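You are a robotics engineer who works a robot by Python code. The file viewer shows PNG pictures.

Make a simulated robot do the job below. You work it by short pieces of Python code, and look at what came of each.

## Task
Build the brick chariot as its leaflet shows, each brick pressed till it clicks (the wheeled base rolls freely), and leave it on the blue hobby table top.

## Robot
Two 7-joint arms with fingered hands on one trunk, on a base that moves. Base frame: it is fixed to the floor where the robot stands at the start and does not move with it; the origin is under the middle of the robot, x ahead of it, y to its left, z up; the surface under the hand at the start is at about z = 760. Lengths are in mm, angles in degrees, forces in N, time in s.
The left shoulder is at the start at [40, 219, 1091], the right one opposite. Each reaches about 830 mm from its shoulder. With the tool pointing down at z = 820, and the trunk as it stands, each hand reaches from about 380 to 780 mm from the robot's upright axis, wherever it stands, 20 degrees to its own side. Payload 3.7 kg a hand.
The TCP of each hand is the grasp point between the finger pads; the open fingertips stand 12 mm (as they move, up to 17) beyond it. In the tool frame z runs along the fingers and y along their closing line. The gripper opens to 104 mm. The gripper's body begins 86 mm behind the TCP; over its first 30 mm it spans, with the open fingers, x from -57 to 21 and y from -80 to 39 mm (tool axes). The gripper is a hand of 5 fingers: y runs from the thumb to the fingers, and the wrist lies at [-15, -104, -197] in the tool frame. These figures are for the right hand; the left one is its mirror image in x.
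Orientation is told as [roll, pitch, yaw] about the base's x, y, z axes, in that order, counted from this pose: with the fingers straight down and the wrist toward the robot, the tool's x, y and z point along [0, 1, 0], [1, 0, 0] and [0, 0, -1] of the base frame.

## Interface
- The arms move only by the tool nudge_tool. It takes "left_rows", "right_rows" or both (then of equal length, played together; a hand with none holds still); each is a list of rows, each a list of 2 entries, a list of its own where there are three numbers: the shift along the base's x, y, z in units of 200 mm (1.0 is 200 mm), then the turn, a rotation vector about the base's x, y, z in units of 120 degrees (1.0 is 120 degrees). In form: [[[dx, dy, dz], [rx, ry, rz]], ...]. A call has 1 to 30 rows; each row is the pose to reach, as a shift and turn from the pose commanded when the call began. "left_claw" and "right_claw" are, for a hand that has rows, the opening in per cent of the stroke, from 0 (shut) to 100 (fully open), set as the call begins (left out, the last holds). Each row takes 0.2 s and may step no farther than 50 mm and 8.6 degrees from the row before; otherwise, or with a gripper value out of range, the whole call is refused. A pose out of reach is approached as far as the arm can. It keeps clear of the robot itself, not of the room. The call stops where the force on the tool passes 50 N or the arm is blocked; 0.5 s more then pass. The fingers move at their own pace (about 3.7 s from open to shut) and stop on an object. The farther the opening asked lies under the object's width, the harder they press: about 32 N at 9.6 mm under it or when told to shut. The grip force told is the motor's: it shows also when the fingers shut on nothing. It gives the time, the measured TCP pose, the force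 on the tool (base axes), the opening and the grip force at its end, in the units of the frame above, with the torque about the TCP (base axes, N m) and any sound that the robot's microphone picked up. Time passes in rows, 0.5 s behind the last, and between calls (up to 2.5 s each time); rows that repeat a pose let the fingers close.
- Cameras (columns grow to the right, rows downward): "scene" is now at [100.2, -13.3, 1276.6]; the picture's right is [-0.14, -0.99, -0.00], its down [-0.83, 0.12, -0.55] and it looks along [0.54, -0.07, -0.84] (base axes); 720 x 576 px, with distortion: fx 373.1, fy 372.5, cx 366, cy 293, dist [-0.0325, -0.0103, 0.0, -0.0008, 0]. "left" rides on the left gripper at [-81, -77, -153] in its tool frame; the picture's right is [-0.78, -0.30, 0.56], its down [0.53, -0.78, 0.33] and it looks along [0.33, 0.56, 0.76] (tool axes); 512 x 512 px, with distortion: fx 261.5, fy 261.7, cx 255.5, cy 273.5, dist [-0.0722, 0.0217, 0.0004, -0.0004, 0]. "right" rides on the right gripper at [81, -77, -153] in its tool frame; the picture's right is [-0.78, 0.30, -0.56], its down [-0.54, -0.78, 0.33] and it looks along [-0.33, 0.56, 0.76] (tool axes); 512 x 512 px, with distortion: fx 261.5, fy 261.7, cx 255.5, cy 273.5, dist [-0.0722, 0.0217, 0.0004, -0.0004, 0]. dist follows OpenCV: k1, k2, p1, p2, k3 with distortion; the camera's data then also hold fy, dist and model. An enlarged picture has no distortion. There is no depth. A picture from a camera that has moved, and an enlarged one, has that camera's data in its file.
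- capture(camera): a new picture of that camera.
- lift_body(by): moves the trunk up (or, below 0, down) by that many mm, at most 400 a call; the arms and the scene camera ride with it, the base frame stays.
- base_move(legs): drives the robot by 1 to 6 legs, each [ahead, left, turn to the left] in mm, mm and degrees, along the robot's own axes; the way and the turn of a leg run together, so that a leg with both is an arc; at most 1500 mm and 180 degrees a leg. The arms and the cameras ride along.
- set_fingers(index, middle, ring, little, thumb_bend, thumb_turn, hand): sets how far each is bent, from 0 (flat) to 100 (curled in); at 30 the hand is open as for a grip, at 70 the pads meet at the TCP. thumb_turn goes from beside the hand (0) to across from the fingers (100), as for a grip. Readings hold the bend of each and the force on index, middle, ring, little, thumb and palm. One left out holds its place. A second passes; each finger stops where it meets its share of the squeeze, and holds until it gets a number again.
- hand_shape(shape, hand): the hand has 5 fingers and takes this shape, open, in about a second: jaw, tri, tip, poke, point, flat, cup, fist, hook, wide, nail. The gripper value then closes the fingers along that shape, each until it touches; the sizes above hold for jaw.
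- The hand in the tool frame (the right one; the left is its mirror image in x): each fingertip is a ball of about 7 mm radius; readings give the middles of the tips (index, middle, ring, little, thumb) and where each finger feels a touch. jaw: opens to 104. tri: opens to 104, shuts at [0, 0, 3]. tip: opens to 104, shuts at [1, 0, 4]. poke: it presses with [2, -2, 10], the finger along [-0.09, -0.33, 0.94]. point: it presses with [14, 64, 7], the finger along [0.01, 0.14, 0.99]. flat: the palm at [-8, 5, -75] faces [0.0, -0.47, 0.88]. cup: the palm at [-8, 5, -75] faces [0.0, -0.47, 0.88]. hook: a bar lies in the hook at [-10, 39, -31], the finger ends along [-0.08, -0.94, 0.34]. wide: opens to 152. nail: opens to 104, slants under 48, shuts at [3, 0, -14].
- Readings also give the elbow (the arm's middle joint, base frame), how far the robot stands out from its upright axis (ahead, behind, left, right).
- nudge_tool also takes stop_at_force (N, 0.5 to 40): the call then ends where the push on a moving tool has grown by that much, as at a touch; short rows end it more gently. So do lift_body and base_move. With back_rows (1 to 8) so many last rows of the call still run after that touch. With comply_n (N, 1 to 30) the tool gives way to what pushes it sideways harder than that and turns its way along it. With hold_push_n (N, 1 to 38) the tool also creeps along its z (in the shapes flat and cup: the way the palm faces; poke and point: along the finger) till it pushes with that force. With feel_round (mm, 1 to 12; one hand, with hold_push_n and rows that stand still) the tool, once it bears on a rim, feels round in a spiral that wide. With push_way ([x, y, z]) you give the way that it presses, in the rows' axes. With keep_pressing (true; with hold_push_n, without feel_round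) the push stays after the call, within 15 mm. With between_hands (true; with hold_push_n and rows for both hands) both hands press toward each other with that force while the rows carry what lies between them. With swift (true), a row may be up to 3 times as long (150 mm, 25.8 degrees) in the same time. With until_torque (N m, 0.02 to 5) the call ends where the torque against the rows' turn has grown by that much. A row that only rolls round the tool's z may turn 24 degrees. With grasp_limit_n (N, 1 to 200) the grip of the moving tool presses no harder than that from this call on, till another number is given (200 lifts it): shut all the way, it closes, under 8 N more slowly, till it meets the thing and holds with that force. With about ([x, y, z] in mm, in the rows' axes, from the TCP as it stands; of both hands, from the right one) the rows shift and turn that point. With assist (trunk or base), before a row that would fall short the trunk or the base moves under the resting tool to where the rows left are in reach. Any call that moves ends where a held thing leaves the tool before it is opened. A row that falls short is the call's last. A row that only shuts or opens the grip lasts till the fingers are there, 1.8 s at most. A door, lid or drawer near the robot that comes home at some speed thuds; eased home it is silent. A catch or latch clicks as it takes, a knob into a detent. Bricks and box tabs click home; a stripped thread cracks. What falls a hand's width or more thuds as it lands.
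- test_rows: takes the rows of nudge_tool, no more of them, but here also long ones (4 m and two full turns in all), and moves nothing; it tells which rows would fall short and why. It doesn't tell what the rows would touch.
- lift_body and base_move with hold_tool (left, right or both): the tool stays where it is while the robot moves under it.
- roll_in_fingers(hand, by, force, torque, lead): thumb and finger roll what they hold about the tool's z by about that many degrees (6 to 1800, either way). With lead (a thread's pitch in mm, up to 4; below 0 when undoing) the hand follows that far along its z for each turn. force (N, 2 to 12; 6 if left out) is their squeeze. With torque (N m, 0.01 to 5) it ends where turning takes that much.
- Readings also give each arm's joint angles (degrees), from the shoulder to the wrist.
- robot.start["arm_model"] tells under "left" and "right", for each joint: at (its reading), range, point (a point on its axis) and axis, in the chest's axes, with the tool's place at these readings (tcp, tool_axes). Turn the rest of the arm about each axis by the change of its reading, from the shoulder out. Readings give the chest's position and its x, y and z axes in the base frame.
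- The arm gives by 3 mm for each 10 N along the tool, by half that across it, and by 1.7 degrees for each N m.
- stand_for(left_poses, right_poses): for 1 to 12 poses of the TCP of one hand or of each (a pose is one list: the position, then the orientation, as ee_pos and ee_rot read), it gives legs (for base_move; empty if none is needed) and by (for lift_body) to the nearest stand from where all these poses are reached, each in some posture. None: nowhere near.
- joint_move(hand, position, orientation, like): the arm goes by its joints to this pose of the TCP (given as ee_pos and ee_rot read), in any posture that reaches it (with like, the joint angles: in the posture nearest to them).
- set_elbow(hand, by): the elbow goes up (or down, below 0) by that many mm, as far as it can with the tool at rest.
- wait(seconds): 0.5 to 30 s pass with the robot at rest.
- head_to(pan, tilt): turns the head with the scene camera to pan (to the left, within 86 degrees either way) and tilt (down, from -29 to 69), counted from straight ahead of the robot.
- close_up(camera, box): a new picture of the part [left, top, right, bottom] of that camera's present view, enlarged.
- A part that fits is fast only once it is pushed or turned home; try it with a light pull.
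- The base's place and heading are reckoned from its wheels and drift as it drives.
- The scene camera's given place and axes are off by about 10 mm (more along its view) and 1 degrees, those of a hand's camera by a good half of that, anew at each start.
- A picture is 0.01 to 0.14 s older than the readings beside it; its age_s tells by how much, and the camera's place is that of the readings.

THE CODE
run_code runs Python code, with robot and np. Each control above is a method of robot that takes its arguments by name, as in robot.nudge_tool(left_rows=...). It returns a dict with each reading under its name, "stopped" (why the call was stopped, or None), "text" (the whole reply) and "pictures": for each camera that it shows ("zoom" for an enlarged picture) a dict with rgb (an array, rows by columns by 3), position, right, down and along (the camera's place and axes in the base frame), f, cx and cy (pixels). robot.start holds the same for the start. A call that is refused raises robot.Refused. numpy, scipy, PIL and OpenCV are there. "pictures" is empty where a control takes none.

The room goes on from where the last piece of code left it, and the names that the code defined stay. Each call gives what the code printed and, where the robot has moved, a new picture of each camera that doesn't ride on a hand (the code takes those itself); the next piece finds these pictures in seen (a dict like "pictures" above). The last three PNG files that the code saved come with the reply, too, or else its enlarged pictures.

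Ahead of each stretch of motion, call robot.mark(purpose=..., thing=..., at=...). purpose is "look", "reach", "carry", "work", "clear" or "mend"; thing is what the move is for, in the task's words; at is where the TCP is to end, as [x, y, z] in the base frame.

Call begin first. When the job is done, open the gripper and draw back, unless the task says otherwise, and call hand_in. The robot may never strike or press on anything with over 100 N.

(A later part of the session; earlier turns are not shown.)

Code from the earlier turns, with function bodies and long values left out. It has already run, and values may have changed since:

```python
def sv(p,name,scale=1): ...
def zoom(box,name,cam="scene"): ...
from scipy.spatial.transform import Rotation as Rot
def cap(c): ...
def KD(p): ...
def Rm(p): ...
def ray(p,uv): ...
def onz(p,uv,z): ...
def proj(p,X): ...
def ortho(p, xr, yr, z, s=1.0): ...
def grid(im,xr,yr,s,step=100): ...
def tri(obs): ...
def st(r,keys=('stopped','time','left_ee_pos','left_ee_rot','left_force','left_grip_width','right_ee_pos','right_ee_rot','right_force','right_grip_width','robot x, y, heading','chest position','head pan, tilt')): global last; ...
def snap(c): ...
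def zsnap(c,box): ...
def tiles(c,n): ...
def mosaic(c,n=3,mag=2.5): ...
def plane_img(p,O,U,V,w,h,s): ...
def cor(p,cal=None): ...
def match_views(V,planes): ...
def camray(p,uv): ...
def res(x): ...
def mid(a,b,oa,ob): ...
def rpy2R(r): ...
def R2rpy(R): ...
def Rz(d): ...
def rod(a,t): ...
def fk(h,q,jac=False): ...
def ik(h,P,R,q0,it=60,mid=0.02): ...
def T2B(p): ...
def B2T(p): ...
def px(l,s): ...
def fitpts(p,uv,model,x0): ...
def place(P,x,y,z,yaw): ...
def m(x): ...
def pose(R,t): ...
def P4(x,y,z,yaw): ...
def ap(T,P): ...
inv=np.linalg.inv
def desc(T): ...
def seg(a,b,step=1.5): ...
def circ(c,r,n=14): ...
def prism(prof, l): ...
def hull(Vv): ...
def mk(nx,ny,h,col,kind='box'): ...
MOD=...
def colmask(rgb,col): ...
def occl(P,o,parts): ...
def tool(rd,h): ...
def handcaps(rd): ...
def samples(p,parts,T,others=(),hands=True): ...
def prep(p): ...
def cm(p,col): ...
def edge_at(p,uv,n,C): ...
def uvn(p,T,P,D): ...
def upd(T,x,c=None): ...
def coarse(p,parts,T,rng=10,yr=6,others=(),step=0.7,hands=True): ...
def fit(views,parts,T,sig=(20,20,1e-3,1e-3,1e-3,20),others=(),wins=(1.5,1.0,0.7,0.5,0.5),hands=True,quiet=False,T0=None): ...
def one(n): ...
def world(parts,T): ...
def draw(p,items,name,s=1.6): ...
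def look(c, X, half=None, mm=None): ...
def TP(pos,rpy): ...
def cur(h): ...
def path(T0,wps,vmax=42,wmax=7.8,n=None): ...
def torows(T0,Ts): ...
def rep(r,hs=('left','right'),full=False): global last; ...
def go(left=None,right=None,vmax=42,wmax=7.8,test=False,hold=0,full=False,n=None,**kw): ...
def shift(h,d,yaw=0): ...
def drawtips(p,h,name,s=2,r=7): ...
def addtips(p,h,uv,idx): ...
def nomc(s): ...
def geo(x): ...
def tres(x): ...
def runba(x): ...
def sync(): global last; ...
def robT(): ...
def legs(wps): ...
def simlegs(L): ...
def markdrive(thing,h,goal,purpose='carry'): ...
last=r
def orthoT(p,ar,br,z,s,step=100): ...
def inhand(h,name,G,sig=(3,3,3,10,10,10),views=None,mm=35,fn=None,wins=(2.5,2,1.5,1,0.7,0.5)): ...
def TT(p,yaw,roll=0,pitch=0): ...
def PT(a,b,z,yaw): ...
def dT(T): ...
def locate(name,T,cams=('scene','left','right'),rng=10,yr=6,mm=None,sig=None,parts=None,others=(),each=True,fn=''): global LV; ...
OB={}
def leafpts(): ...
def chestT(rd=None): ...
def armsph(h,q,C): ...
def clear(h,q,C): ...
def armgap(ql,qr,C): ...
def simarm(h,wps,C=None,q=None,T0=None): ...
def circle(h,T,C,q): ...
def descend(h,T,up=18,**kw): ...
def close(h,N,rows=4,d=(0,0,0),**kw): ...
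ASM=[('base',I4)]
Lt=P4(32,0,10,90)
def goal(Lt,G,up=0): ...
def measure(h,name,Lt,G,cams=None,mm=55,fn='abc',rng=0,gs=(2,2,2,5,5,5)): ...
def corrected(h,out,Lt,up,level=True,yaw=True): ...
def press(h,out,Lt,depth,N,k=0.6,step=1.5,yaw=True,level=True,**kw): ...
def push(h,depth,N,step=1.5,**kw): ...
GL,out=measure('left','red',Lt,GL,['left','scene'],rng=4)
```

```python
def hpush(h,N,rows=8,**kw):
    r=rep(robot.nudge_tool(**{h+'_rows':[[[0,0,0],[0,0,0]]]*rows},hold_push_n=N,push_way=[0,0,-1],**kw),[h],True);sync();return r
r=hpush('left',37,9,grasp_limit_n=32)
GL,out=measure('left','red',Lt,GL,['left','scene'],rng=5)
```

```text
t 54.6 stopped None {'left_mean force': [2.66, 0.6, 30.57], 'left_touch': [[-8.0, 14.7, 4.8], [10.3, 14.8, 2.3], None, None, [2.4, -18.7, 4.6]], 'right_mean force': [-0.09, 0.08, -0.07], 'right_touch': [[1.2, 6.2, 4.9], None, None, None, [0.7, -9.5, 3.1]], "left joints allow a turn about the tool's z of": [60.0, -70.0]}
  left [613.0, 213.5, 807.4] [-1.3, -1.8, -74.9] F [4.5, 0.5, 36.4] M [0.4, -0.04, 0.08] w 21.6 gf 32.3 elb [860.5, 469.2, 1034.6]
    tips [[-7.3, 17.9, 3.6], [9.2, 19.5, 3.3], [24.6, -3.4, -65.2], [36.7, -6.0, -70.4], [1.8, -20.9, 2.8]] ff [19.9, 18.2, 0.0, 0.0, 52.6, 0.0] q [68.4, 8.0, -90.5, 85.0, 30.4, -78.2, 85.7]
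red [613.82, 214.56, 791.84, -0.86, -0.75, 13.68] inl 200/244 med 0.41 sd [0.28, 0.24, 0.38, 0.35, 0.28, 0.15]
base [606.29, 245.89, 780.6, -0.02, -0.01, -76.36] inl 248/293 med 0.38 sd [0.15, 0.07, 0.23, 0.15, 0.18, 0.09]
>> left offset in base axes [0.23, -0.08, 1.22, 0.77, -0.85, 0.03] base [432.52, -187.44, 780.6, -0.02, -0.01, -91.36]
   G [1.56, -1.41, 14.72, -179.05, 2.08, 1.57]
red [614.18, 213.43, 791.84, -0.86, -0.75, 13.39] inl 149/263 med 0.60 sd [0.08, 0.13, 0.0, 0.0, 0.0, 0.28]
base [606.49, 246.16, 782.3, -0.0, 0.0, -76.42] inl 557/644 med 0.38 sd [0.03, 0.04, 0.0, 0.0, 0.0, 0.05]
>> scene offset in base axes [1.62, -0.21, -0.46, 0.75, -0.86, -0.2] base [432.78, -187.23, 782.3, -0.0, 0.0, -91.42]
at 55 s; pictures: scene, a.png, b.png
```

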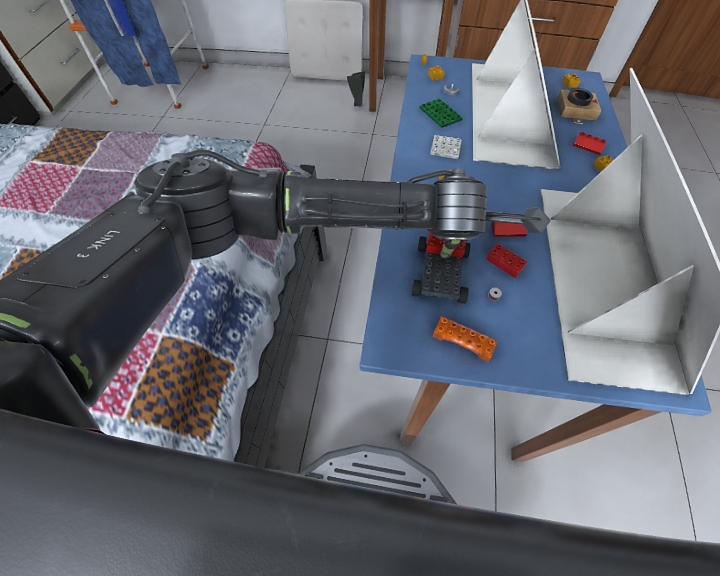

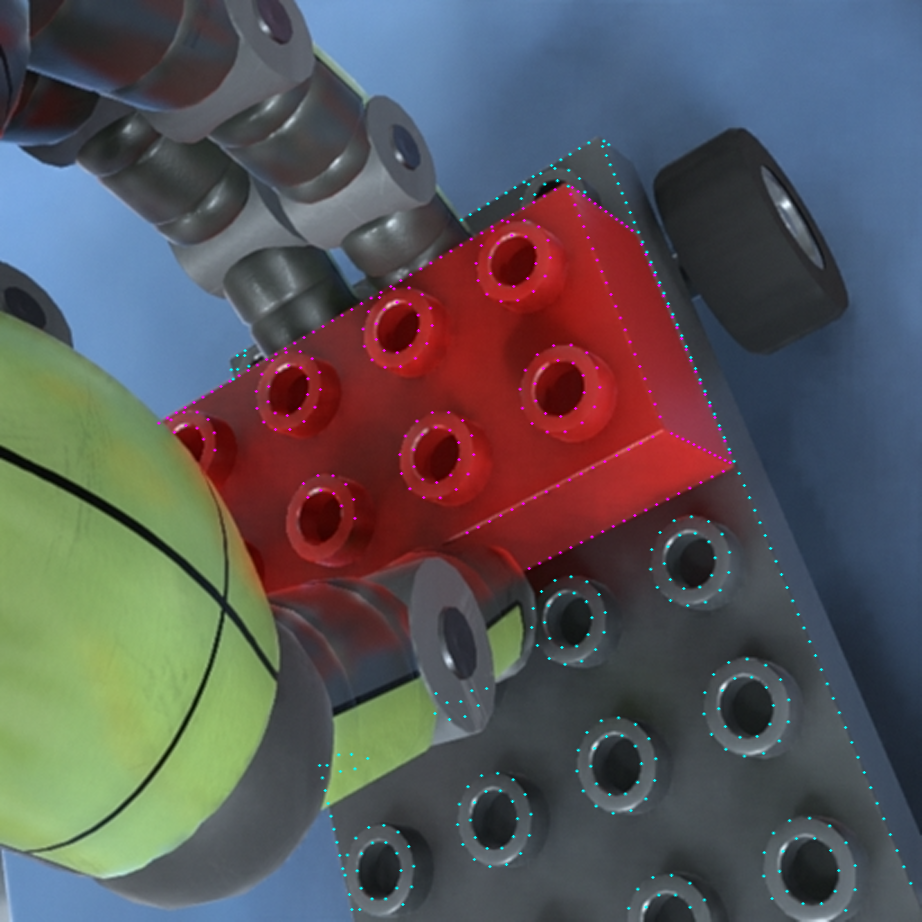

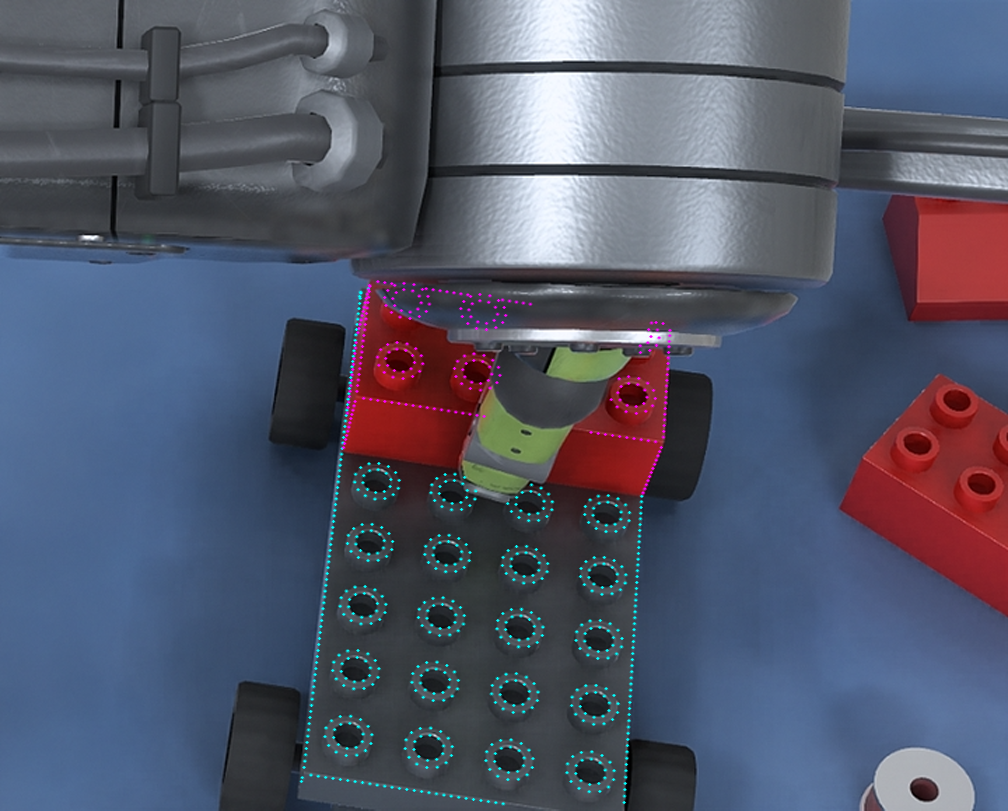

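```python
import re,json
def aim(h):
    t=robot.test_rows(**{h+'_rows':[[[0,0,0],[0,0,0]]]})['text'];F=np.array(json.loads(t[t.index('[['):t.index(']]')+2]))
    d=(F-ap(cur(h),last[h+'_fingertips'])).mean(0);print('aim - measured',d.round(1));return d
r=rep(robot.wait(seconds=0.5),['left'],True);sync();aim('left')
```

```text
t 55.1 stopped None {'left_mean force': [3.59, 0.95, 37.27], 'left_touch': [[-7.6, 15.2, 4.9], [10.1, 15.3, 3.1], None, None, [3.4, -18.9, 5.1]], 'right_mean force': [0.12, 0.19, -0.03], 'right_touch': [[1.0, 6.0, 3.6], None, None, None, [0.6, -9.7, 3.4]]}
  left [613.0, 213.5, 807.4] [-1.3, -1.8, -74.9] F [4.1, 0.2, 36.4] M [0.42, -0.02, 0.13] w 21.6 gf 31.3 elb [860.5, 469.2, 1034.6]
    tips [[-7.3, 17.9, 3.6], [9.2, 19.5, 3.3], [24.6, -3.4, -65.2], [36.7, -6.0, -70.4], [1.8, -20.9, 2.8]] ff [19.9, 18.2, 0.0, 0.0, 52.5, 0.0] q [68.4, 8.0, -90.5, 85.0, 30.4, -78.2, 85.7]
aim - measured [  1.8   2.5 -20.3]
at 55 s; pictures: scene
```

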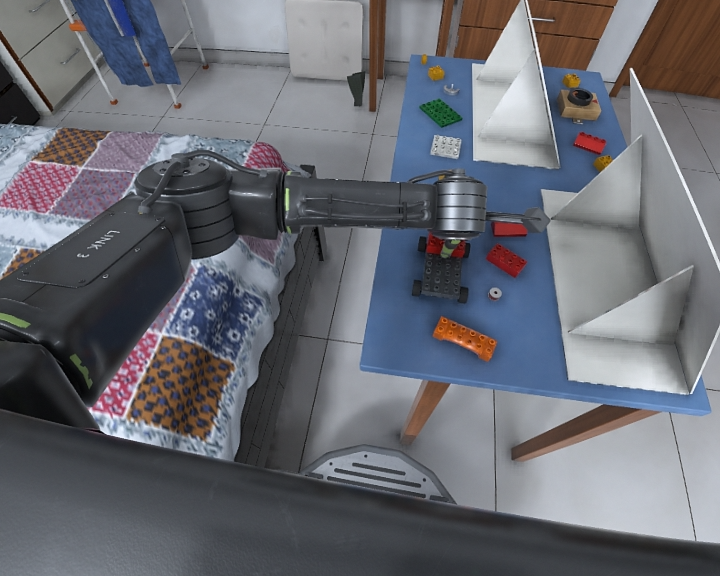

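```python
def rel(h,ds,full=True,rv=None,**kw):
    r=rep(robot.nudge_tool(**{h+'_rows':[[(np.array(d,float)/200).tolist(),[0,0,0] if rv is None else (np.array(rv)/120*min(1,(i+1)/max(1,len(ds)-1))).tolist()] for i,d in enumerate(ds)]},**kw),[h],full);sync();return r
robot.mark(purpose="mend",thing="red 2x4 brick",at=(cur('left')[:3,3]+[0,0,5]).round(1).tolist())
r=rel('left',[(0,0,8),(0,0,16),(0,0,20)])
r=rel('left',[(0,0,0),(0,0,1),(0,0,4),(0,0,6)],left_claw=38);aim('left')
GL,out=measure('left','red',Lt,inv(cur('left'))@out[0][1],['left','scene'],rng=5)
```

```text
t 56.1 stopped None {'left_touch': [[-8.6, 14.3, 4.4], [10.3, 13.9, 2.9], None, None, [1.2, -17.1, 2.4]], 'right_touch': [[0.9, 5.8, 4.0], None, None, None, [1.3, -9.0, 2.6]], "left joints allow a turn about the tool's z of": [130.0, -70.0]}
  left [614.2, 214.6, 808.4] [-0.9, -1.1, -75.0] F [-0.3, -0.8, 4.0] M [-0.03, -0.03, 0.03] w 21.4 gf 32.1 elb [861.0, 467.1, 1031.3]
    tips [[-7.3, 17.9, 3.6], [8.6, 18.2, 3.4], [24.6, -3.4, -65.2], [36.7, -6.0, -70.4], [0.9, -22.2, 2.2]] ff [16.3, 15.8, 0.1, 0.0, 32.2, 0.0] q [68.4, 8.4, -90.2, 86.5, 30.7, -79.4, 85.7]
t 58.0 stopped None {'right_touch': [[0.6, 6.0, 4.1], None, None, None, [0.4, -9.1, 3.4]], "left joints allow a turn about the tool's z of": [130.0, -80.0]}
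  left [613.7, 216.1, 812.3] [-0.9, -1.1, -75.1] F [0.8, 0.2, 0.1] M [0.0, 0.0, -0.02] w 39.1 gf 0.0 elb [861.8, 467.8, 1039.3]
    tips [[-9.1, 26.5, 4.1], [8.9, 26.8, 4.0], [25.1, -7.3, -56.4], [37.2, -7.2, -62.3], [-0.2, -28.0, 3.0]] ff [0.1, 0.1, 0.0, 0.1, 0.0, 0.1] q [68.7, 8.6, -90.0, 87.2, 31.0, -80.0, 85.6]
aim - measured [ 1.5 -0.5  0.7]
red [613.31, 213.68, 792.6, -0.03, -0.25, 12.73] inl 69/300 med 0.68 sd [0.46, 0.49, 0.99, 0.89, 0.7, 0.52]
base [603.37, 250.99, 782.26, -0.04, -0.03, -79.51] inl 105/241 med 0.69 sd [0.3, 0.15, 0.57, 0.28, 0.28, 0.22]
>> left offset in base axes [6.5, 2.98, 0.32, 0.29, -0.01, 2.24] base [431.01, -181.76, 782.26, -0.04, -0.03, -94.51]
   G [-0.14, 2.05, 18.58, -178.88, 1.19, 2.29]
red [614.49, 213.1, 792.6, -0.03, -0.25, 10.78] inl 90/276 med 0.75 sd [0.13, 0.21, 0.0, 0.0, 0.0, 0.45]
base [604.93, 252.65, 782.3, -0.0, 0.0, -76.46] inl 531/622 med 0.38 sd [0.03, 0.04, 0.0, 0.0, 0.0, 0.05]
>> scene offset in base axes [8.69, 0.03, 0.3, 0.25, -0.03, -2.76] base [432.96, -180.56, 782.3, -0.0, 0.0, -91.46]
at 58 s; pictures: scene, a.png, b.png
```

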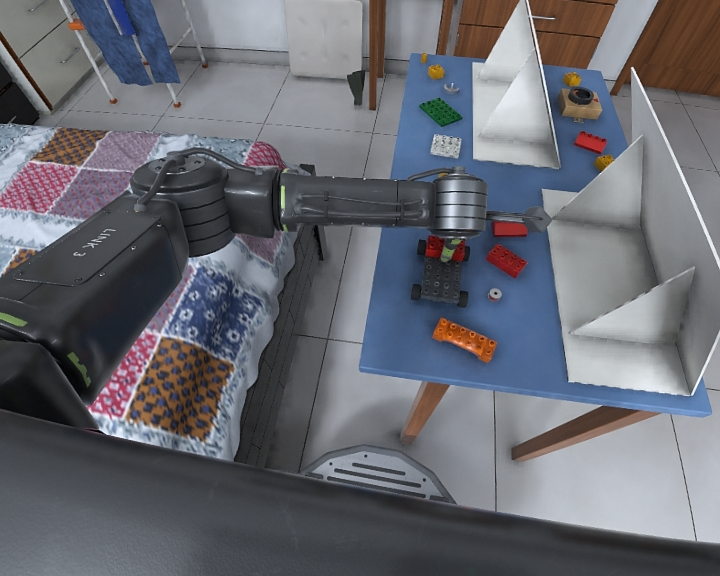

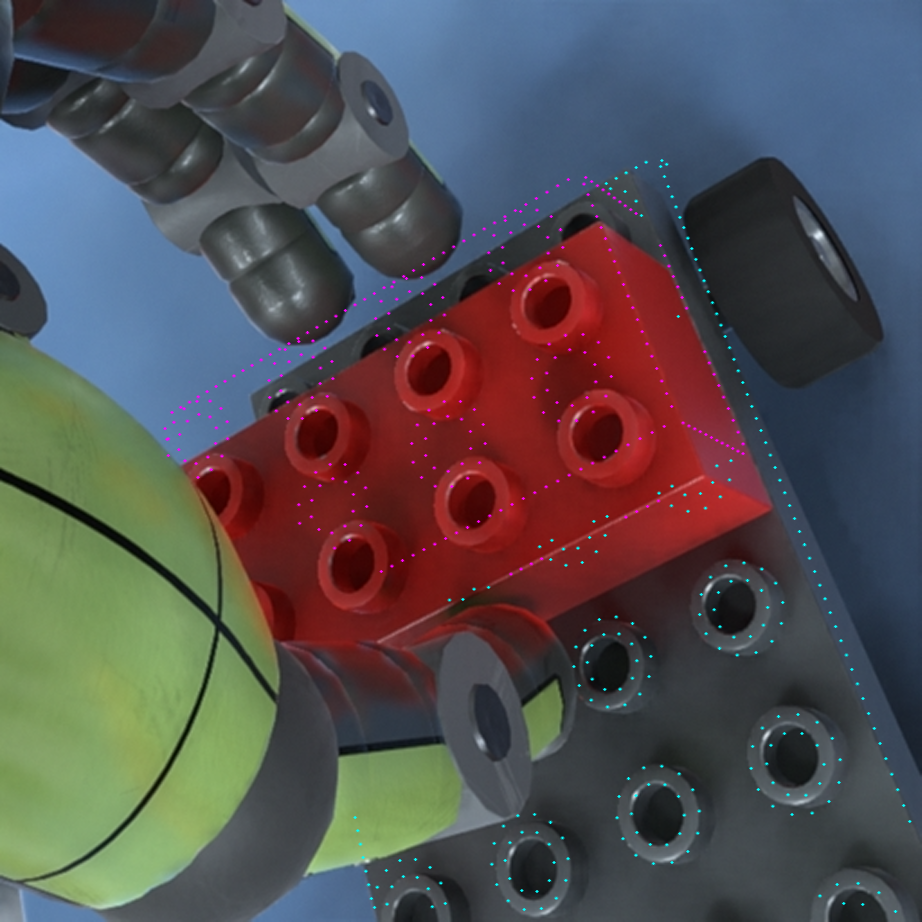

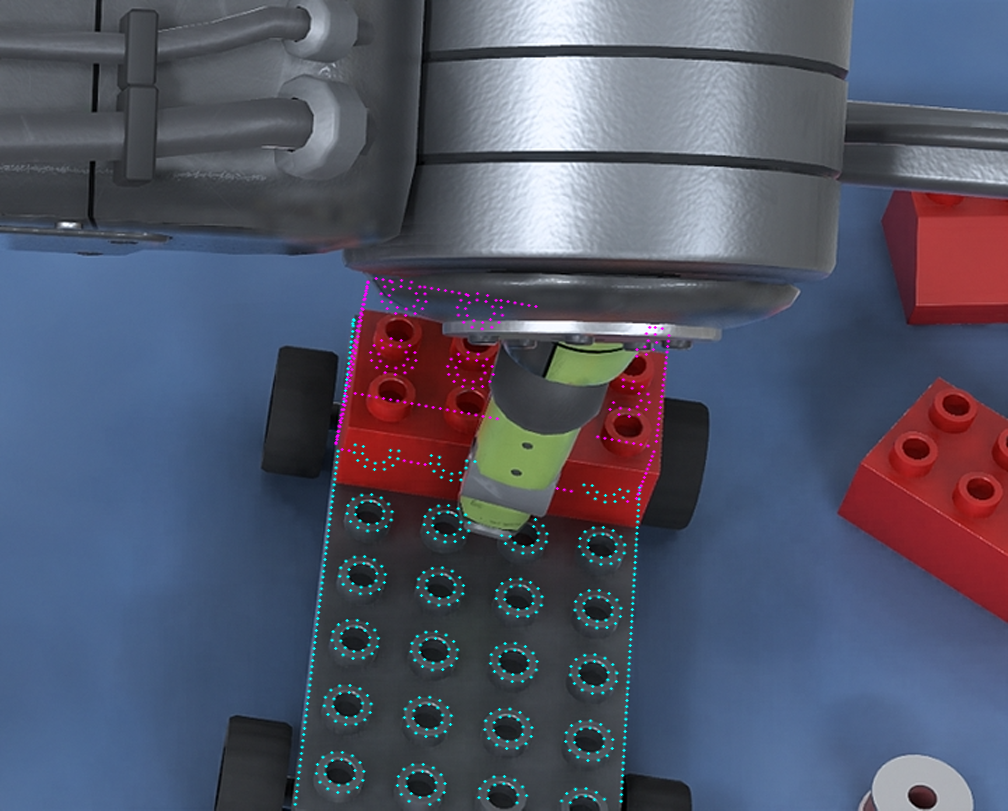

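```python
def check(c,name,Lt,rng=7,mm=55,fn='a',dz=1.0):
    L1=Lt.copy();L1[2,3]+=dz;parts=ASM+[(name,L1)];v=look(c,ap(OB['base']@Lt,[0,0,MOD[name]['h']/2-5]),mm=mm)
    A_=coarse(v,parts,OB['base'],rng,3);A_=fit([v],parts,A_,(10,10,1.5,.3,.3,10),wins=(2,1.5,1,.7),quiet=True)
    Tb=fit([v],one(name),A_@L1,(2,2,2,5,5,5 if name!='round' else 1e-3),world(ASM,A_),wins=(2,1.5,1,.7,.5))
    A_=fit([v],ASM,A_,(10,10,1.5,.3,.3,10),[(name,Tb)],wins=(1.5,1,.7,.5))
    E=inv(A_@pose(np.eye(3),Lt[:3,3]))@Tb@pose(Lt[:3,:3].T,[0,0,0]);print('>>',c,'offset in base axes',desc(E),'base',dT(A_))
    T2=fit([v],one(name),A_@L1,(1e-3,1e-3,3,3,3,1e-3),world(ASM,A_),wins=(1.5,1,.7,.5),quiet=True);print('   on-grid height/tilt',desc(inv(A_@pose(np.eye(3),Lt[:3,3]))@T2@pose(Lt[:3,:3].T,[0,0,0]))[2:5])
    if c!='scene': print('   in tool',desc(inv(cur(c))@Tb))
    d=desc(A_);OB['base']=P4(d[0],d[1],782.3,d[5]);draw(v,[(ASM,A_),(one(name),Tb)],fn+'.png',1.6 if c!='scene' else 1.3)
    return [(A_,Tb,v)]
OB['base']=PT(433,-181.5,782.3,-91.4)
out=check('left','red',Lt)
```

```text
red [611.96, 220.15, 792.02, -0.61, -0.91, 13.67] inl 246/288 med 0.41 sd [0.14, 0.13, 0.25, 0.24, 0.22, 0.14]
base [604.57, 251.31, 780.53, 0.08, -0.06, -76.42] inl 292/343 med 0.34 sd [0.13, 0.06, 0.22, 0.12, 0.16, 0.07]
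>> left offset in base axes [0.04, -0.12, 1.45, 0.83, -0.55, 0.08] base [432.26, -181.76, 780.53, 0.08, -0.06, -91.42]
   on-grid height/tilt [1.39, 1.0, -0.3]
   in tool [0.24, -4.56, 19.03, -179.48, 1.87, 1.36]
at 58 s; pictures: a.png
```

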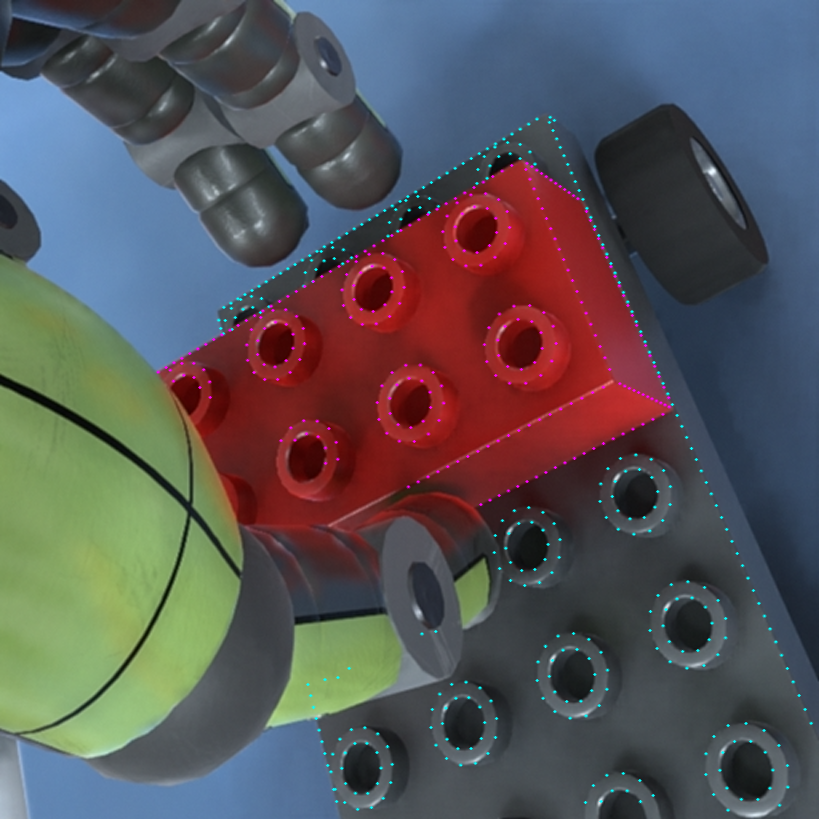

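```python
Tn=TP(ap(cur('left'),[1.0,-3,-0.5]),[0.2,0.4,-76])
r=go(left=Tn,hold=4,left_claw=0,grasp_limit_n=32,full=True);sync()
robot.mark(purpose="work",thing="red 2x4 brick",at=(cur('left')[:3,3]-[0,0,2]).round(1).tolist())
r=hpush('left',37,8)
out=check('left','red',Lt,rng=9)
```

```text
t 59.7 stopped None {'left_mean force': [-0.06, 0.25, 0.13], 'left_touch': [[-8.8, 17.3, 3.8], [9.4, 16.7, 3.7], None, None, [-1.8, -15.6, 3.5]], 'right_mean force': [0.1, -0.14, 0.11], 'right_touch': [[1.7, 5.9, 3.9], None, None, None, [-0.5, -9.0, 3.2]], "left joints allow a turn about the tool's z of": [130.0, -70.0]}
  left [614.5, 219.2, 811.5] [0.0, 0.2, -75.9] F [0.5, 0.2, 0.3] M [-0.02, -0.01, -0.02] w 22.6 gf 31.8 elb [864.5, 464.5, 1039.0]
    tips [[-8.8, 21.4, 4.1], [8.2, 21.0, 4.1], [25.0, -6.9, -62.3], [36.5, -7.1, -66.9], [0.1, -18.9, 3.2]] ff [15.8, 14.4, 0.0, 0.0, 30.4, 0.0] q [69.1, 8.5, -89.8, 87.0, 32.7, -80.3, 83.7]
t 61.6 stopped None {'left_mean force': [3.69, 0.79, 25.24], 'left_touch': [[-8.8, 16.5, 5.1], [9.5, 15.7, 3.1], None, None, [1.2, -17.5, 4.2]], 'right_mean force': [-0.05, -0.21, 0.17], 'right_touch': [[1.0, 6.4, 3.9], None, None, None, [-0.6, -9.6, 2.6]], "left joints allow a turn about the tool's z of": [120.0, -70.0], 'heard': 'click'}
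  left [614.9, 213.8, 807.0] [-0.2, -0.9, -75.7] F [4.9, 1.4, 38.1] M [0.04, -0.02, 0.1] w 23.8 gf 31.9 elb [856.0, 463.7, 1033.9]
    tips [[-9.3, 20.0, 4.7], [9.4, 19.9, 3.4], [25.2, -4.9, -64.8], [37.5, -5.1, -69.7], [0.4, -19.8, 3.0]] ff [20.7, 17.3, 0.0, 0.0, 42.2, 0.1] q [68.0, 7.7, -89.7, 84.8, 31.1, -79.0, 83.5]
red [613.74, 215.66, 790.24, 0.06, -0.08, 13.66] inl 233/287 med 0.31 sd [0.12, 0.11, 0.2, 0.21, 0.18, 0.12]
base [606.22, 246.94, 780.35, 0.09, 0.11, -76.44] inl 294/321 med 0.32 sd [0.12, 0.06, 0.19, 0.13, 0.16, 0.07]
>> left offset in base axes [0.14, -0.01, -0.05, -0.01, -0.05, 0.1] base [432.72, -186.41, 780.35, 0.09, 0.11, -91.44]
   on-grid height/tilt [0.07, 0.1, 0.26]
   in tool [0.52, 0.49, 16.11, -179.18, 0.27, 0.6]
at 62 s; pictures: scene, a.png
```

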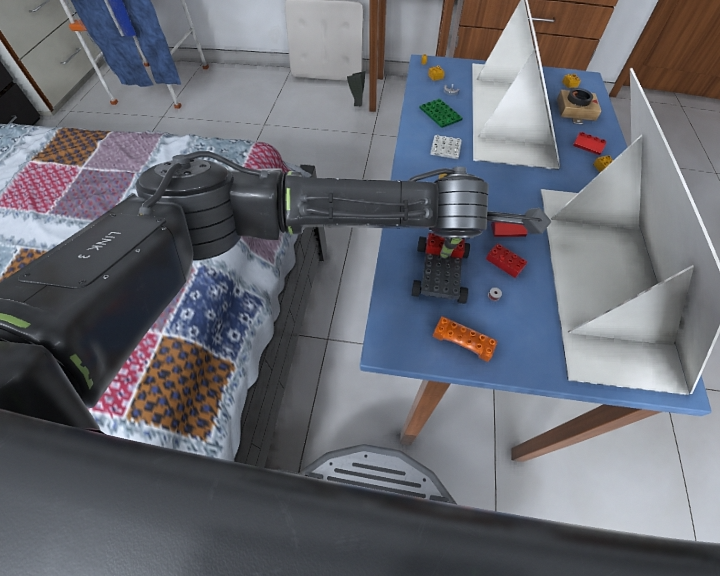

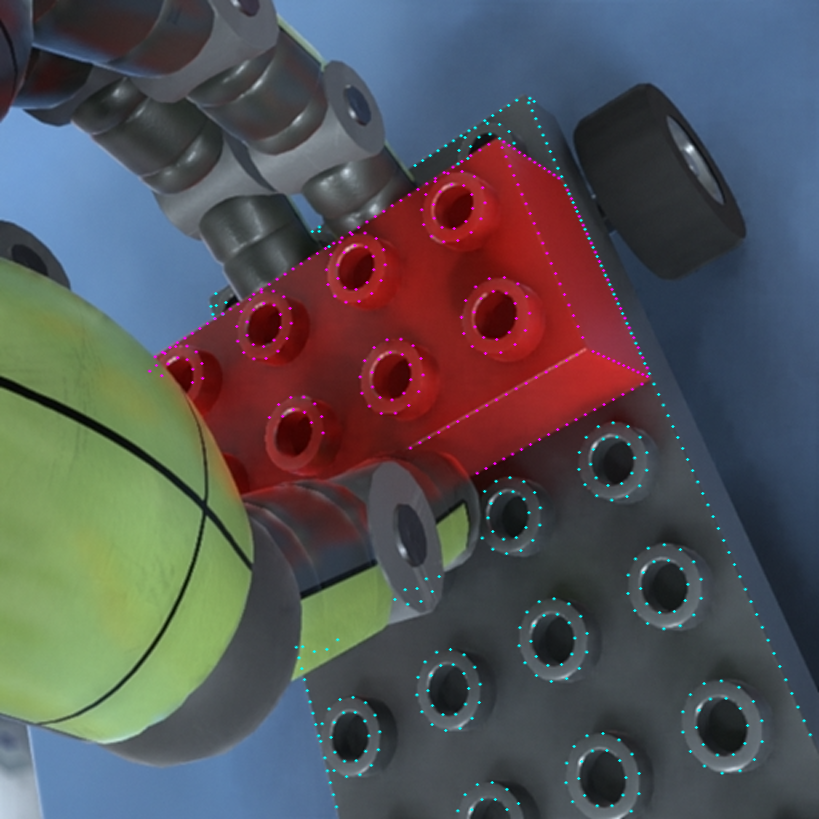

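```python
ASM.append(('red',Lt))
def release(h,claw,thing,up=25):
    robot.mark(purpose="clear",thing=thing,at=(cur(h)[:3,3]+[0,0,up]).round(1).tolist())
    d=-aim(h)[2]
    if d>2: rel(h,[(0,0,d*0.45),(0,0,d*0.85),(0,0,d+1.0)],full=False)
    rel(h,[(0,0,0),(0,0,1),(0,0,up*0.4),(0,0,up)],full=False,**{h+'_claw':claw})
release('left',46,'red 2x4 brick')
robot.mark(purpose="reach",thing="second red 2x4 brick",at=T2B([316,-227.5,779.5]).round(1).tolist())
wp=[TT([400,-222,850],-102),TT([325,-227,835],-121),TT([315.5,-228,808],-123.5)];q=simarm('left',wp);print(armgap(q,last['right_joint angles'],chestT()))
r=go(left=wp,vmax=32);sync()
OB['red1']=locate('red',OB['red1'],cams=('left',),rng=4,yr=1.5,fn='a');print(dT(cur('left')));aim('left')
OB['base']=locate('base',OB['base'],cams=('scene',),parts=ASM,fn='b')
GR=inhand('right','round',pose(np.diag([1.,-1,-1]),[0,-0.5,21.5]))
```

```text
aim - measured [  1.5   2.7 -21. ]
t 62.5 stopped None {'left_touch': [[-8.9, 15.3, 3.2], [8.9, 17.0, 2.7], None, None, [0.5, -14.4, 3.1]], 'right_touch': [[0.3, 6.6, 4.3], None, None, None, [0.3, -8.5, 2.3]], "left joints allow a turn about the tool's z of": [130.0, -70.0]}
  left [613.9, 218.8, 808.8] [0.3, 0.4, -75.8] F [2.0, 0.7, 2.5] M [-0.08, 0.01, 0.01] w 23.4 gf 31.8 elb [863.4, 467.7, 1033.0]
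t 64.4 stopped None {'right_touch': [[0.9, 7.6, 3.2], None, None, None, [0.0, -9.0, 3.1]], "left joints allow a turn about the tool's z of": [130.0, -80.0]}
  left [615.8, 217.1, 832.2] [0.3, 0.5, -75.9] F [-0.1, -0.7, -0.1] M [-0.05, 0.01, 0.01] w 48.4 gf 0.0 elb [865.2, 464.6, 1046.4]
left err 0 clear 89 elbowT [ 655.  -39. 1045.] q [ 70.  -6. -89.  63.  44. -56.  48.]
143.95482168221866
t 66.3 stopped None {'right_touch': [[0.9, 7.4, 3.7], None, None, None, [0.5, -9.3, 2.8]], "left joints allow a turn about the tool's z of": [60.0, -40.0]}
  left [500.1, 177.0, 808.3] [-0.2, 0.3, -108.6] F [-0.2, -0.6, 0.6] M [-0.03, -0.03, 0.03] w 48.4 gf 0.1 elb [788.0, 445.1, 1046.8]
red [504.35, 178.14, 760.0, -0.0, -0.0, -18.37] inl 282/334 med 0.42 sd [0.03, 0.04, 0.0, 0.0, 0.0, 0.1]
   in T [316.52, -226.5, 760.0, -0.0, -0.0, -33.37]
[313.27, -224.42, 808.08, -179.79, 0.25, -33.47]
aim - measured [ 1.8 -3.1  0.1]
red [607.79, 244.17, 782.3, 0.0, 0.0, -76.45] inl 923/1068 med 0.41 sd [0.03, 0.03, 0.0, 0.0, 0.0, 0.04]
   in T [433.52, -189.49, 782.3, 0.0, 0.0, -91.45]
round [384.23, 280.81, 1128.12, 0.72, -1.52, 48.64] inl 66/76 med 0.30 sd [0.08, 0.45, 0.71, 0.38, 0.24, 0.0]
   in hand [ 0.58 -0.99 20.21] up in tool [-0.023  0.022 -0.999] x in tool [ 1.     0.001 -0.023]
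at 66 s; pictures: scene, a.png, b.png
```

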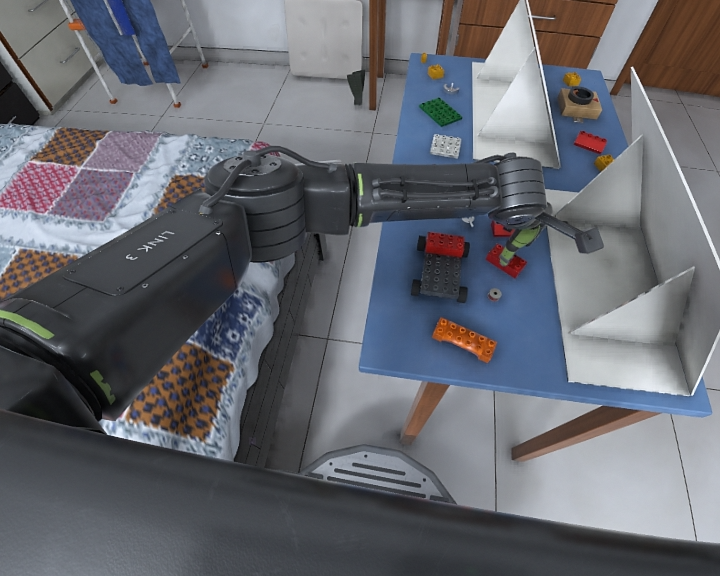

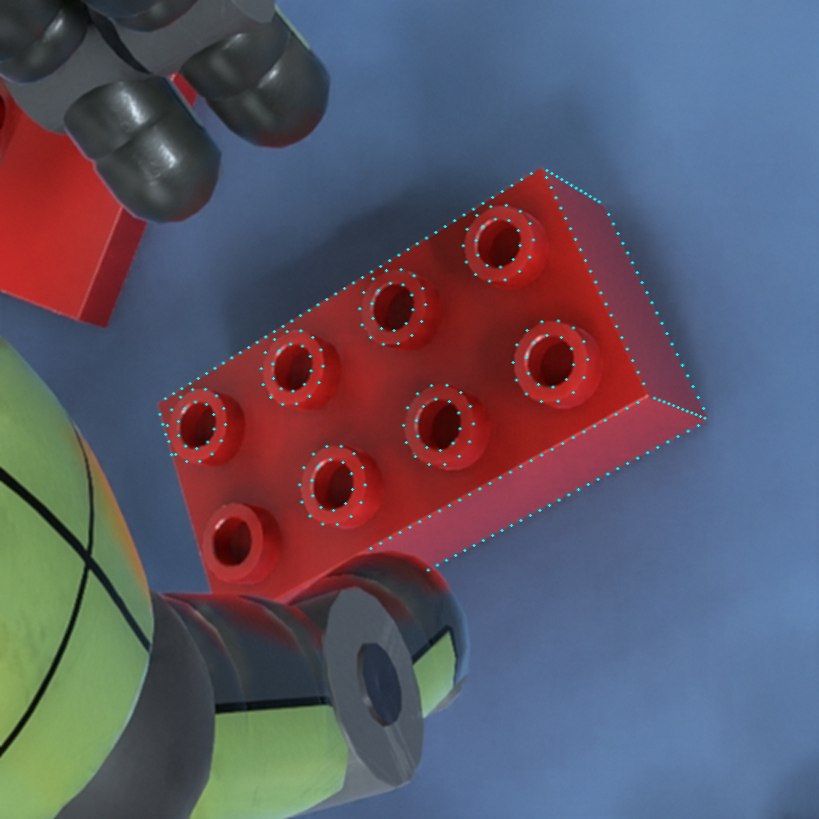

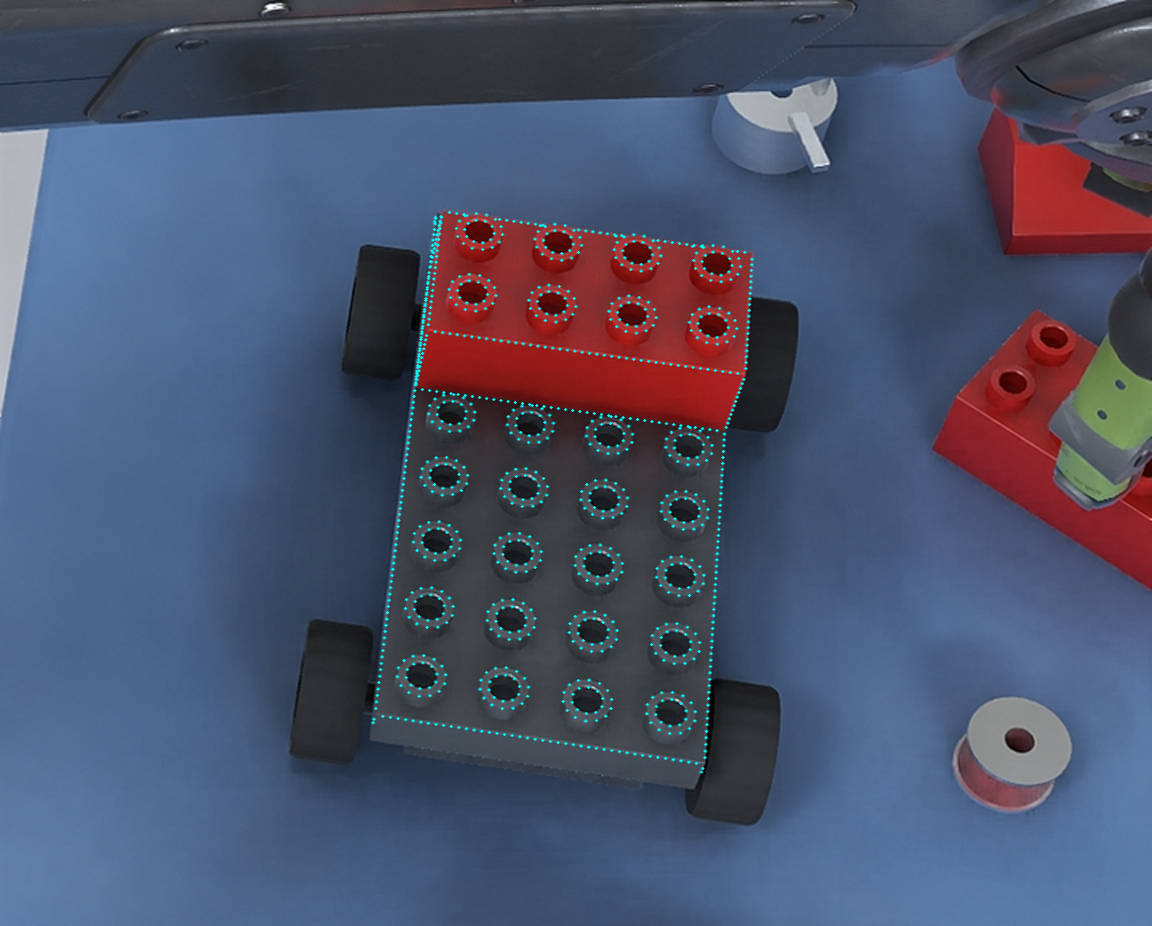

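```python
def rebase(h,k=0.8):
    global last
    d=aim(h);last=dict(last);last[h+'_ee_pos']=(np.array(last[h+'_ee_pos'])+k*d).tolist()
rebase('left');r=descend('left',TT([316.0,-227.2,780.0],-123.4),up=14);sync();print(desc(inv(cur('left'))@OB['red1']))
dz=19.8-(inv(cur('left'))@OB['red1'])[2,3]
r=close('left',25,d=(0,0,dz if abs(dz)>0.6 else 0))
GL=inhand('left','red',inv(cur('left'))@OB['red1'],mm=48,fn='a')
Lt=P4(-32,0,10,90)
robot.mark(purpose="carry",thing="second red 2x4 brick",at=goal(Lt,GL)[:3,3].round(1).tolist())
wp=[shift('left',[5,3,60]),goal(Lt,GL,36),goal(Lt,GL,9)];simarm('left',wp)
rebase('left');r=go(left=wp,vmax=28);sync();aim('left')
GL,out=measure('left','red',Lt,GL,['left','scene'],rng=3)
```

```text
aim - measured [ 1.8 -3.1  0.1]
t 67.3 stopped None {'right_touch': [[1.6, 7.1, 3.1], None, None, None, [-0.3, -9.1, 2.5]], "left joints allow a turn about the tool's z of": [60.0, -40.0]}
  left [504.4, 176.8, 780.5] [0.2, 0.0, -108.6] F [-1.0, 0.3, -0.7] M [0.01, 0.01, 0.02] w 48.4 gf 0.1 elb [781.6, 452.8, 1031.7]
[0.74, 0.04, 19.9, -179.99, -0.07, -0.07]
t 69.5 stopped None {'left_mean force': [0.11, 0.08, -0.01], 'left_touch': [[-9.3, 13.8, 4.0], [8.9, 13.7, 4.5], None, None, [-0.1, -17.7, 2.4]], 'right_mean force': [-0.04, -0.15, -0.11], 'right_touch': [[1.1, 7.1, 3.6], None, None, None, [0.1, -8.8, 2.9]], "left joints allow a turn about the tool's z of": [60.0, -40.0]}
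  left [504.5, 176.7, 780.8] [0.2, 0.0, -108.6] F [0.2, -0.8, 0.1] M [0.0, 0.01, 0.01] w 23.3 gf 25.0 elb [781.6, 452.8, 1031.7]
    tips [[-8.5, 18.9, 4.2], [9.2, 17.4, 4.4], [24.7, -7.0, -63.3], [36.6, -7.0, -68.4], [-1.1, -21.8, 2.4]] ff [11.2, 11.8, 0.0, 0.0, 23.1, 0.0] q [67.7, -6.6, -91.0, 61.3, 42.3, -53.2, 48.4]
red [504.8, 179.72, 759.26, 0.05, 0.1, -16.1] inl 237/275 med 0.30 sd [0.07, 0.12, 0.2, 0.18, 0.16, 0.11]
   in hand [ 0.68 -1.67 20.9 ] up in tool [ 0.003  0.001 -1.   ] x in tool [ 0.999 -0.04   0.003]
left err 0 clear 93 elbowT [ 748.  -39. 1032.] q [ 68.  11. -91. 100.  31. -87.  88.]
aim - measured [ 0.9 -1.8 -0.3]
t 71.9 stopped None {'left_touch': [[-8.2, 13.6, 4.2], [8.8, 14.2, 4.0], None, None, [0.8, -17.3, 3.8]], 'right_touch': [[0.6, 7.2, 3.9], None, None, None, [0.3, -8.7, 2.8]], "left joints allow a turn about the tool's z of": [180.0, -110.0]}
  left [600.0, 273.1, 822.4] [0.2, 0.1, -78.9] F [-0.4, -0.1, 0.9] M [0.0, 0.0, -0.01] w 23.3 gf 25.3 elb [874.4, 473.1, 1033.2]
aim - measured [ 0.3 -0.3 -0. ]
red [600.23, 275.27, 801.19, 0.03, 0.12, 13.48] inl 233/275 med 0.33 sd [0.12, 0.11, 0.22, 0.21, 0.17, 0.11]
red [608.53, 242.01, 780.34, 0.08, 0.03, -76.29] inl 223/306 med 0.35 sd [0.12, 0.13, 0.23, 0.21, 0.24, 0.09]
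>> left offset in base axes [-2.29, -0.16, 10.83, -0.2, 0.0, -0.22] base [433.67, -191.77, 780.34, 0.08, 0.03, -91.29]
   G [0.59, -1.8, 20.71, -179.87, -0.31, -2.31]
red [600.07, 275.68, 801.19, 0.03, 0.12, 13.23] inl 165/309 med 0.33 sd [0.05, 0.06, 0.0, 0.0, 0.0, 0.14]
red [608.62, 243.85, 782.3, 0.0, 0.0, -75.84] inl 147/290 med 0.81 sd [0.19, 0.14, 0.0, 0.0, 0.0, 0.23]
>> scene offset in base axes [-0.95, -0.5, 8.89, -0.12, 0.03, -0.93] base [434.24, -190.01, 782.3, 0.0, 0.0, -90.84]
at 72 s; pictures: scene, a.png, b.png
```

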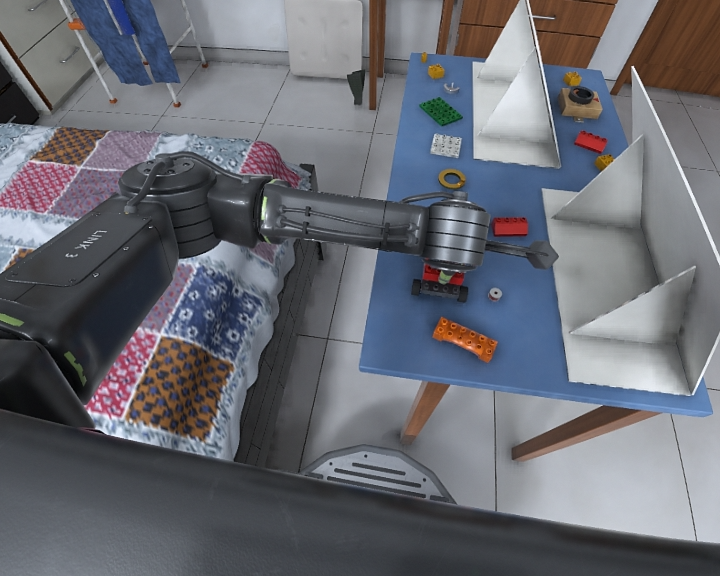

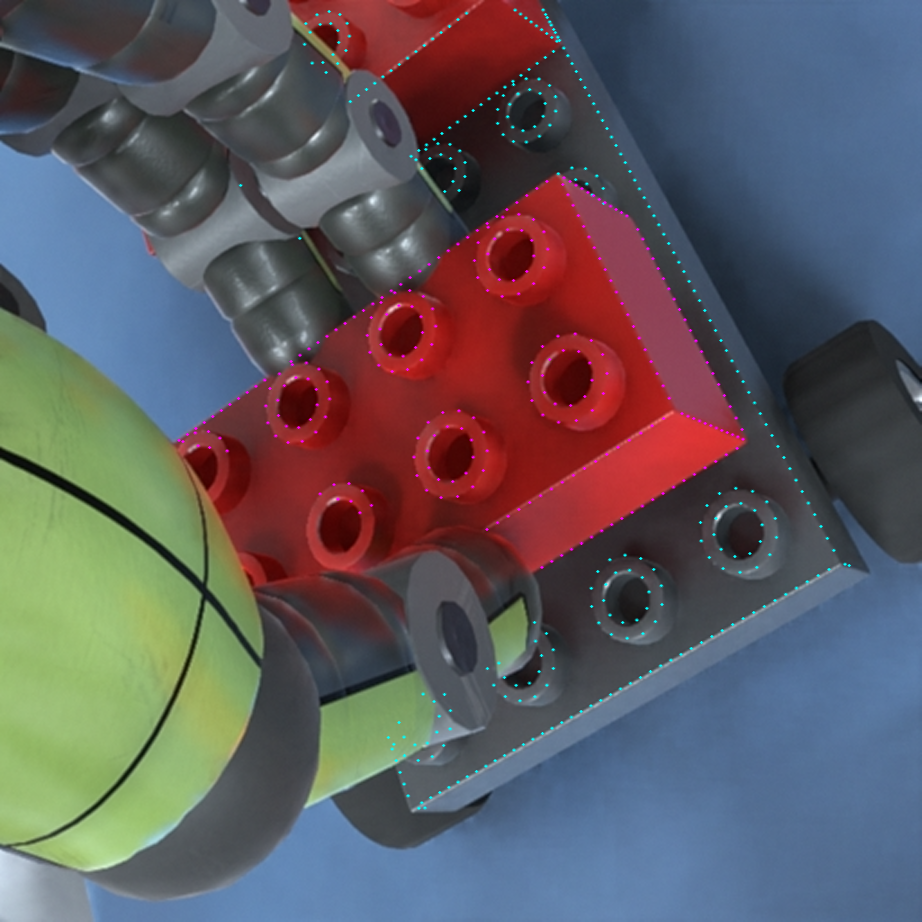

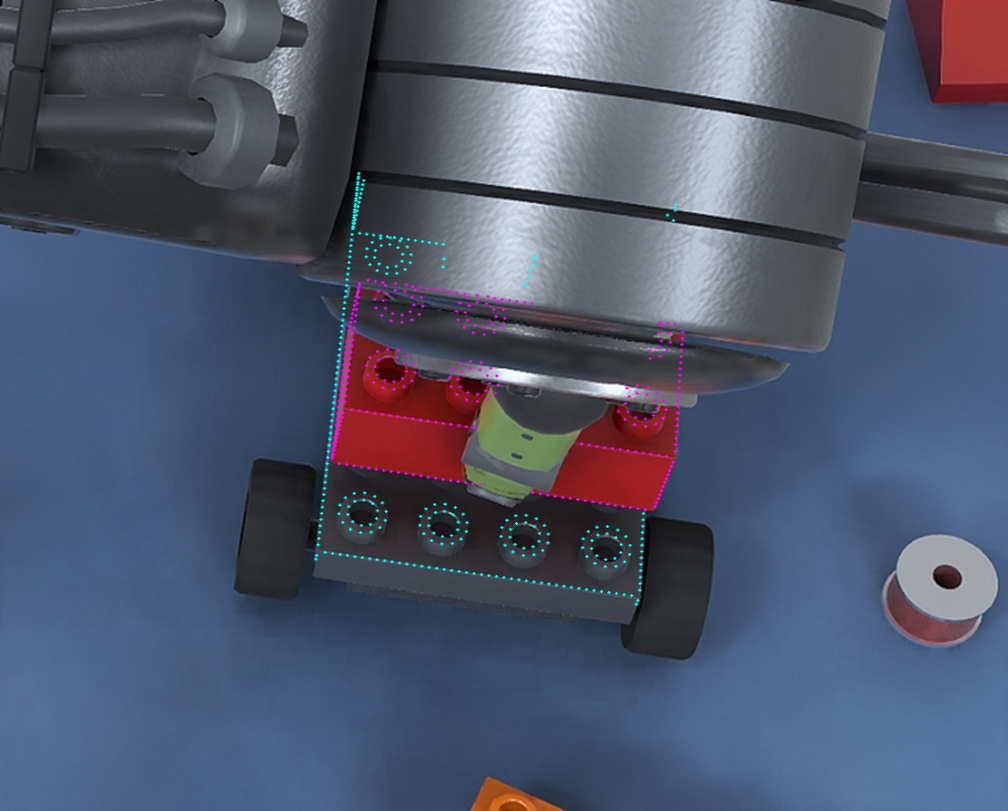

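```python
def seat(h,out,Lt,zs=(7,5.5,4,2.5,1.5),k=0.6,**kw):
    Ts=[corrected(h,out,Lt,z,**kw) for z in zs];rebase(h,k)
    r=rep(robot.nudge_tool(**{h+'_rows':torows(cur(h),Ts)}),[h]);sync();return r
r=seat('left',out,Lt)
GL,out=measure('left','red',Lt,GL,['left'],rng=3)
```

```text
aim - measured [ 0.3 -0.3 -0. ]
t 73.0 stopped None {'left_touch': [[-8.9, 13.6, 4.1], [8.8, 14.0, 3.4], None, None, [0.5, -18.0, 2.9]], 'right_touch': [[0.8, 5.9, 3.4], None, None, None, [-0.1, -9.3, 2.9]], "left joints allow a turn about the tool's z of": [170.0, -110.0]}
  left [601.1, 270.8, 817.0] [0.1, 0.0, -78.9] F [1.5, 0.3, 6.0] M [0.03, -0.01, -0.02] w 23.3 gf 25.6 elb [872.9, 470.5, 1031.1]
red [600.33, 271.18, 794.58, 0.38, 0.04, 13.3] inl 230/279 med 0.32 sd [0.11, 0.11, 0.21, 0.21, 0.17, 0.11]
red [608.25, 240.85, 780.11, 0.16, 0.01, -76.4] inl 215/296 med 0.33 sd [0.11, 0.11, 0.19, 0.19, 0.18, 0.08]
>> left offset in base axes [0.66, -0.52, 4.46, -0.2, 0.37, -0.3] base [433.1, -192.82, 780.11, 0.16, 0.01, -91.4]
   G [0.76, -1.85, 20.25, -179.47, -0.14, -2.23]
at 73 s; pictures: scene, a.png
```

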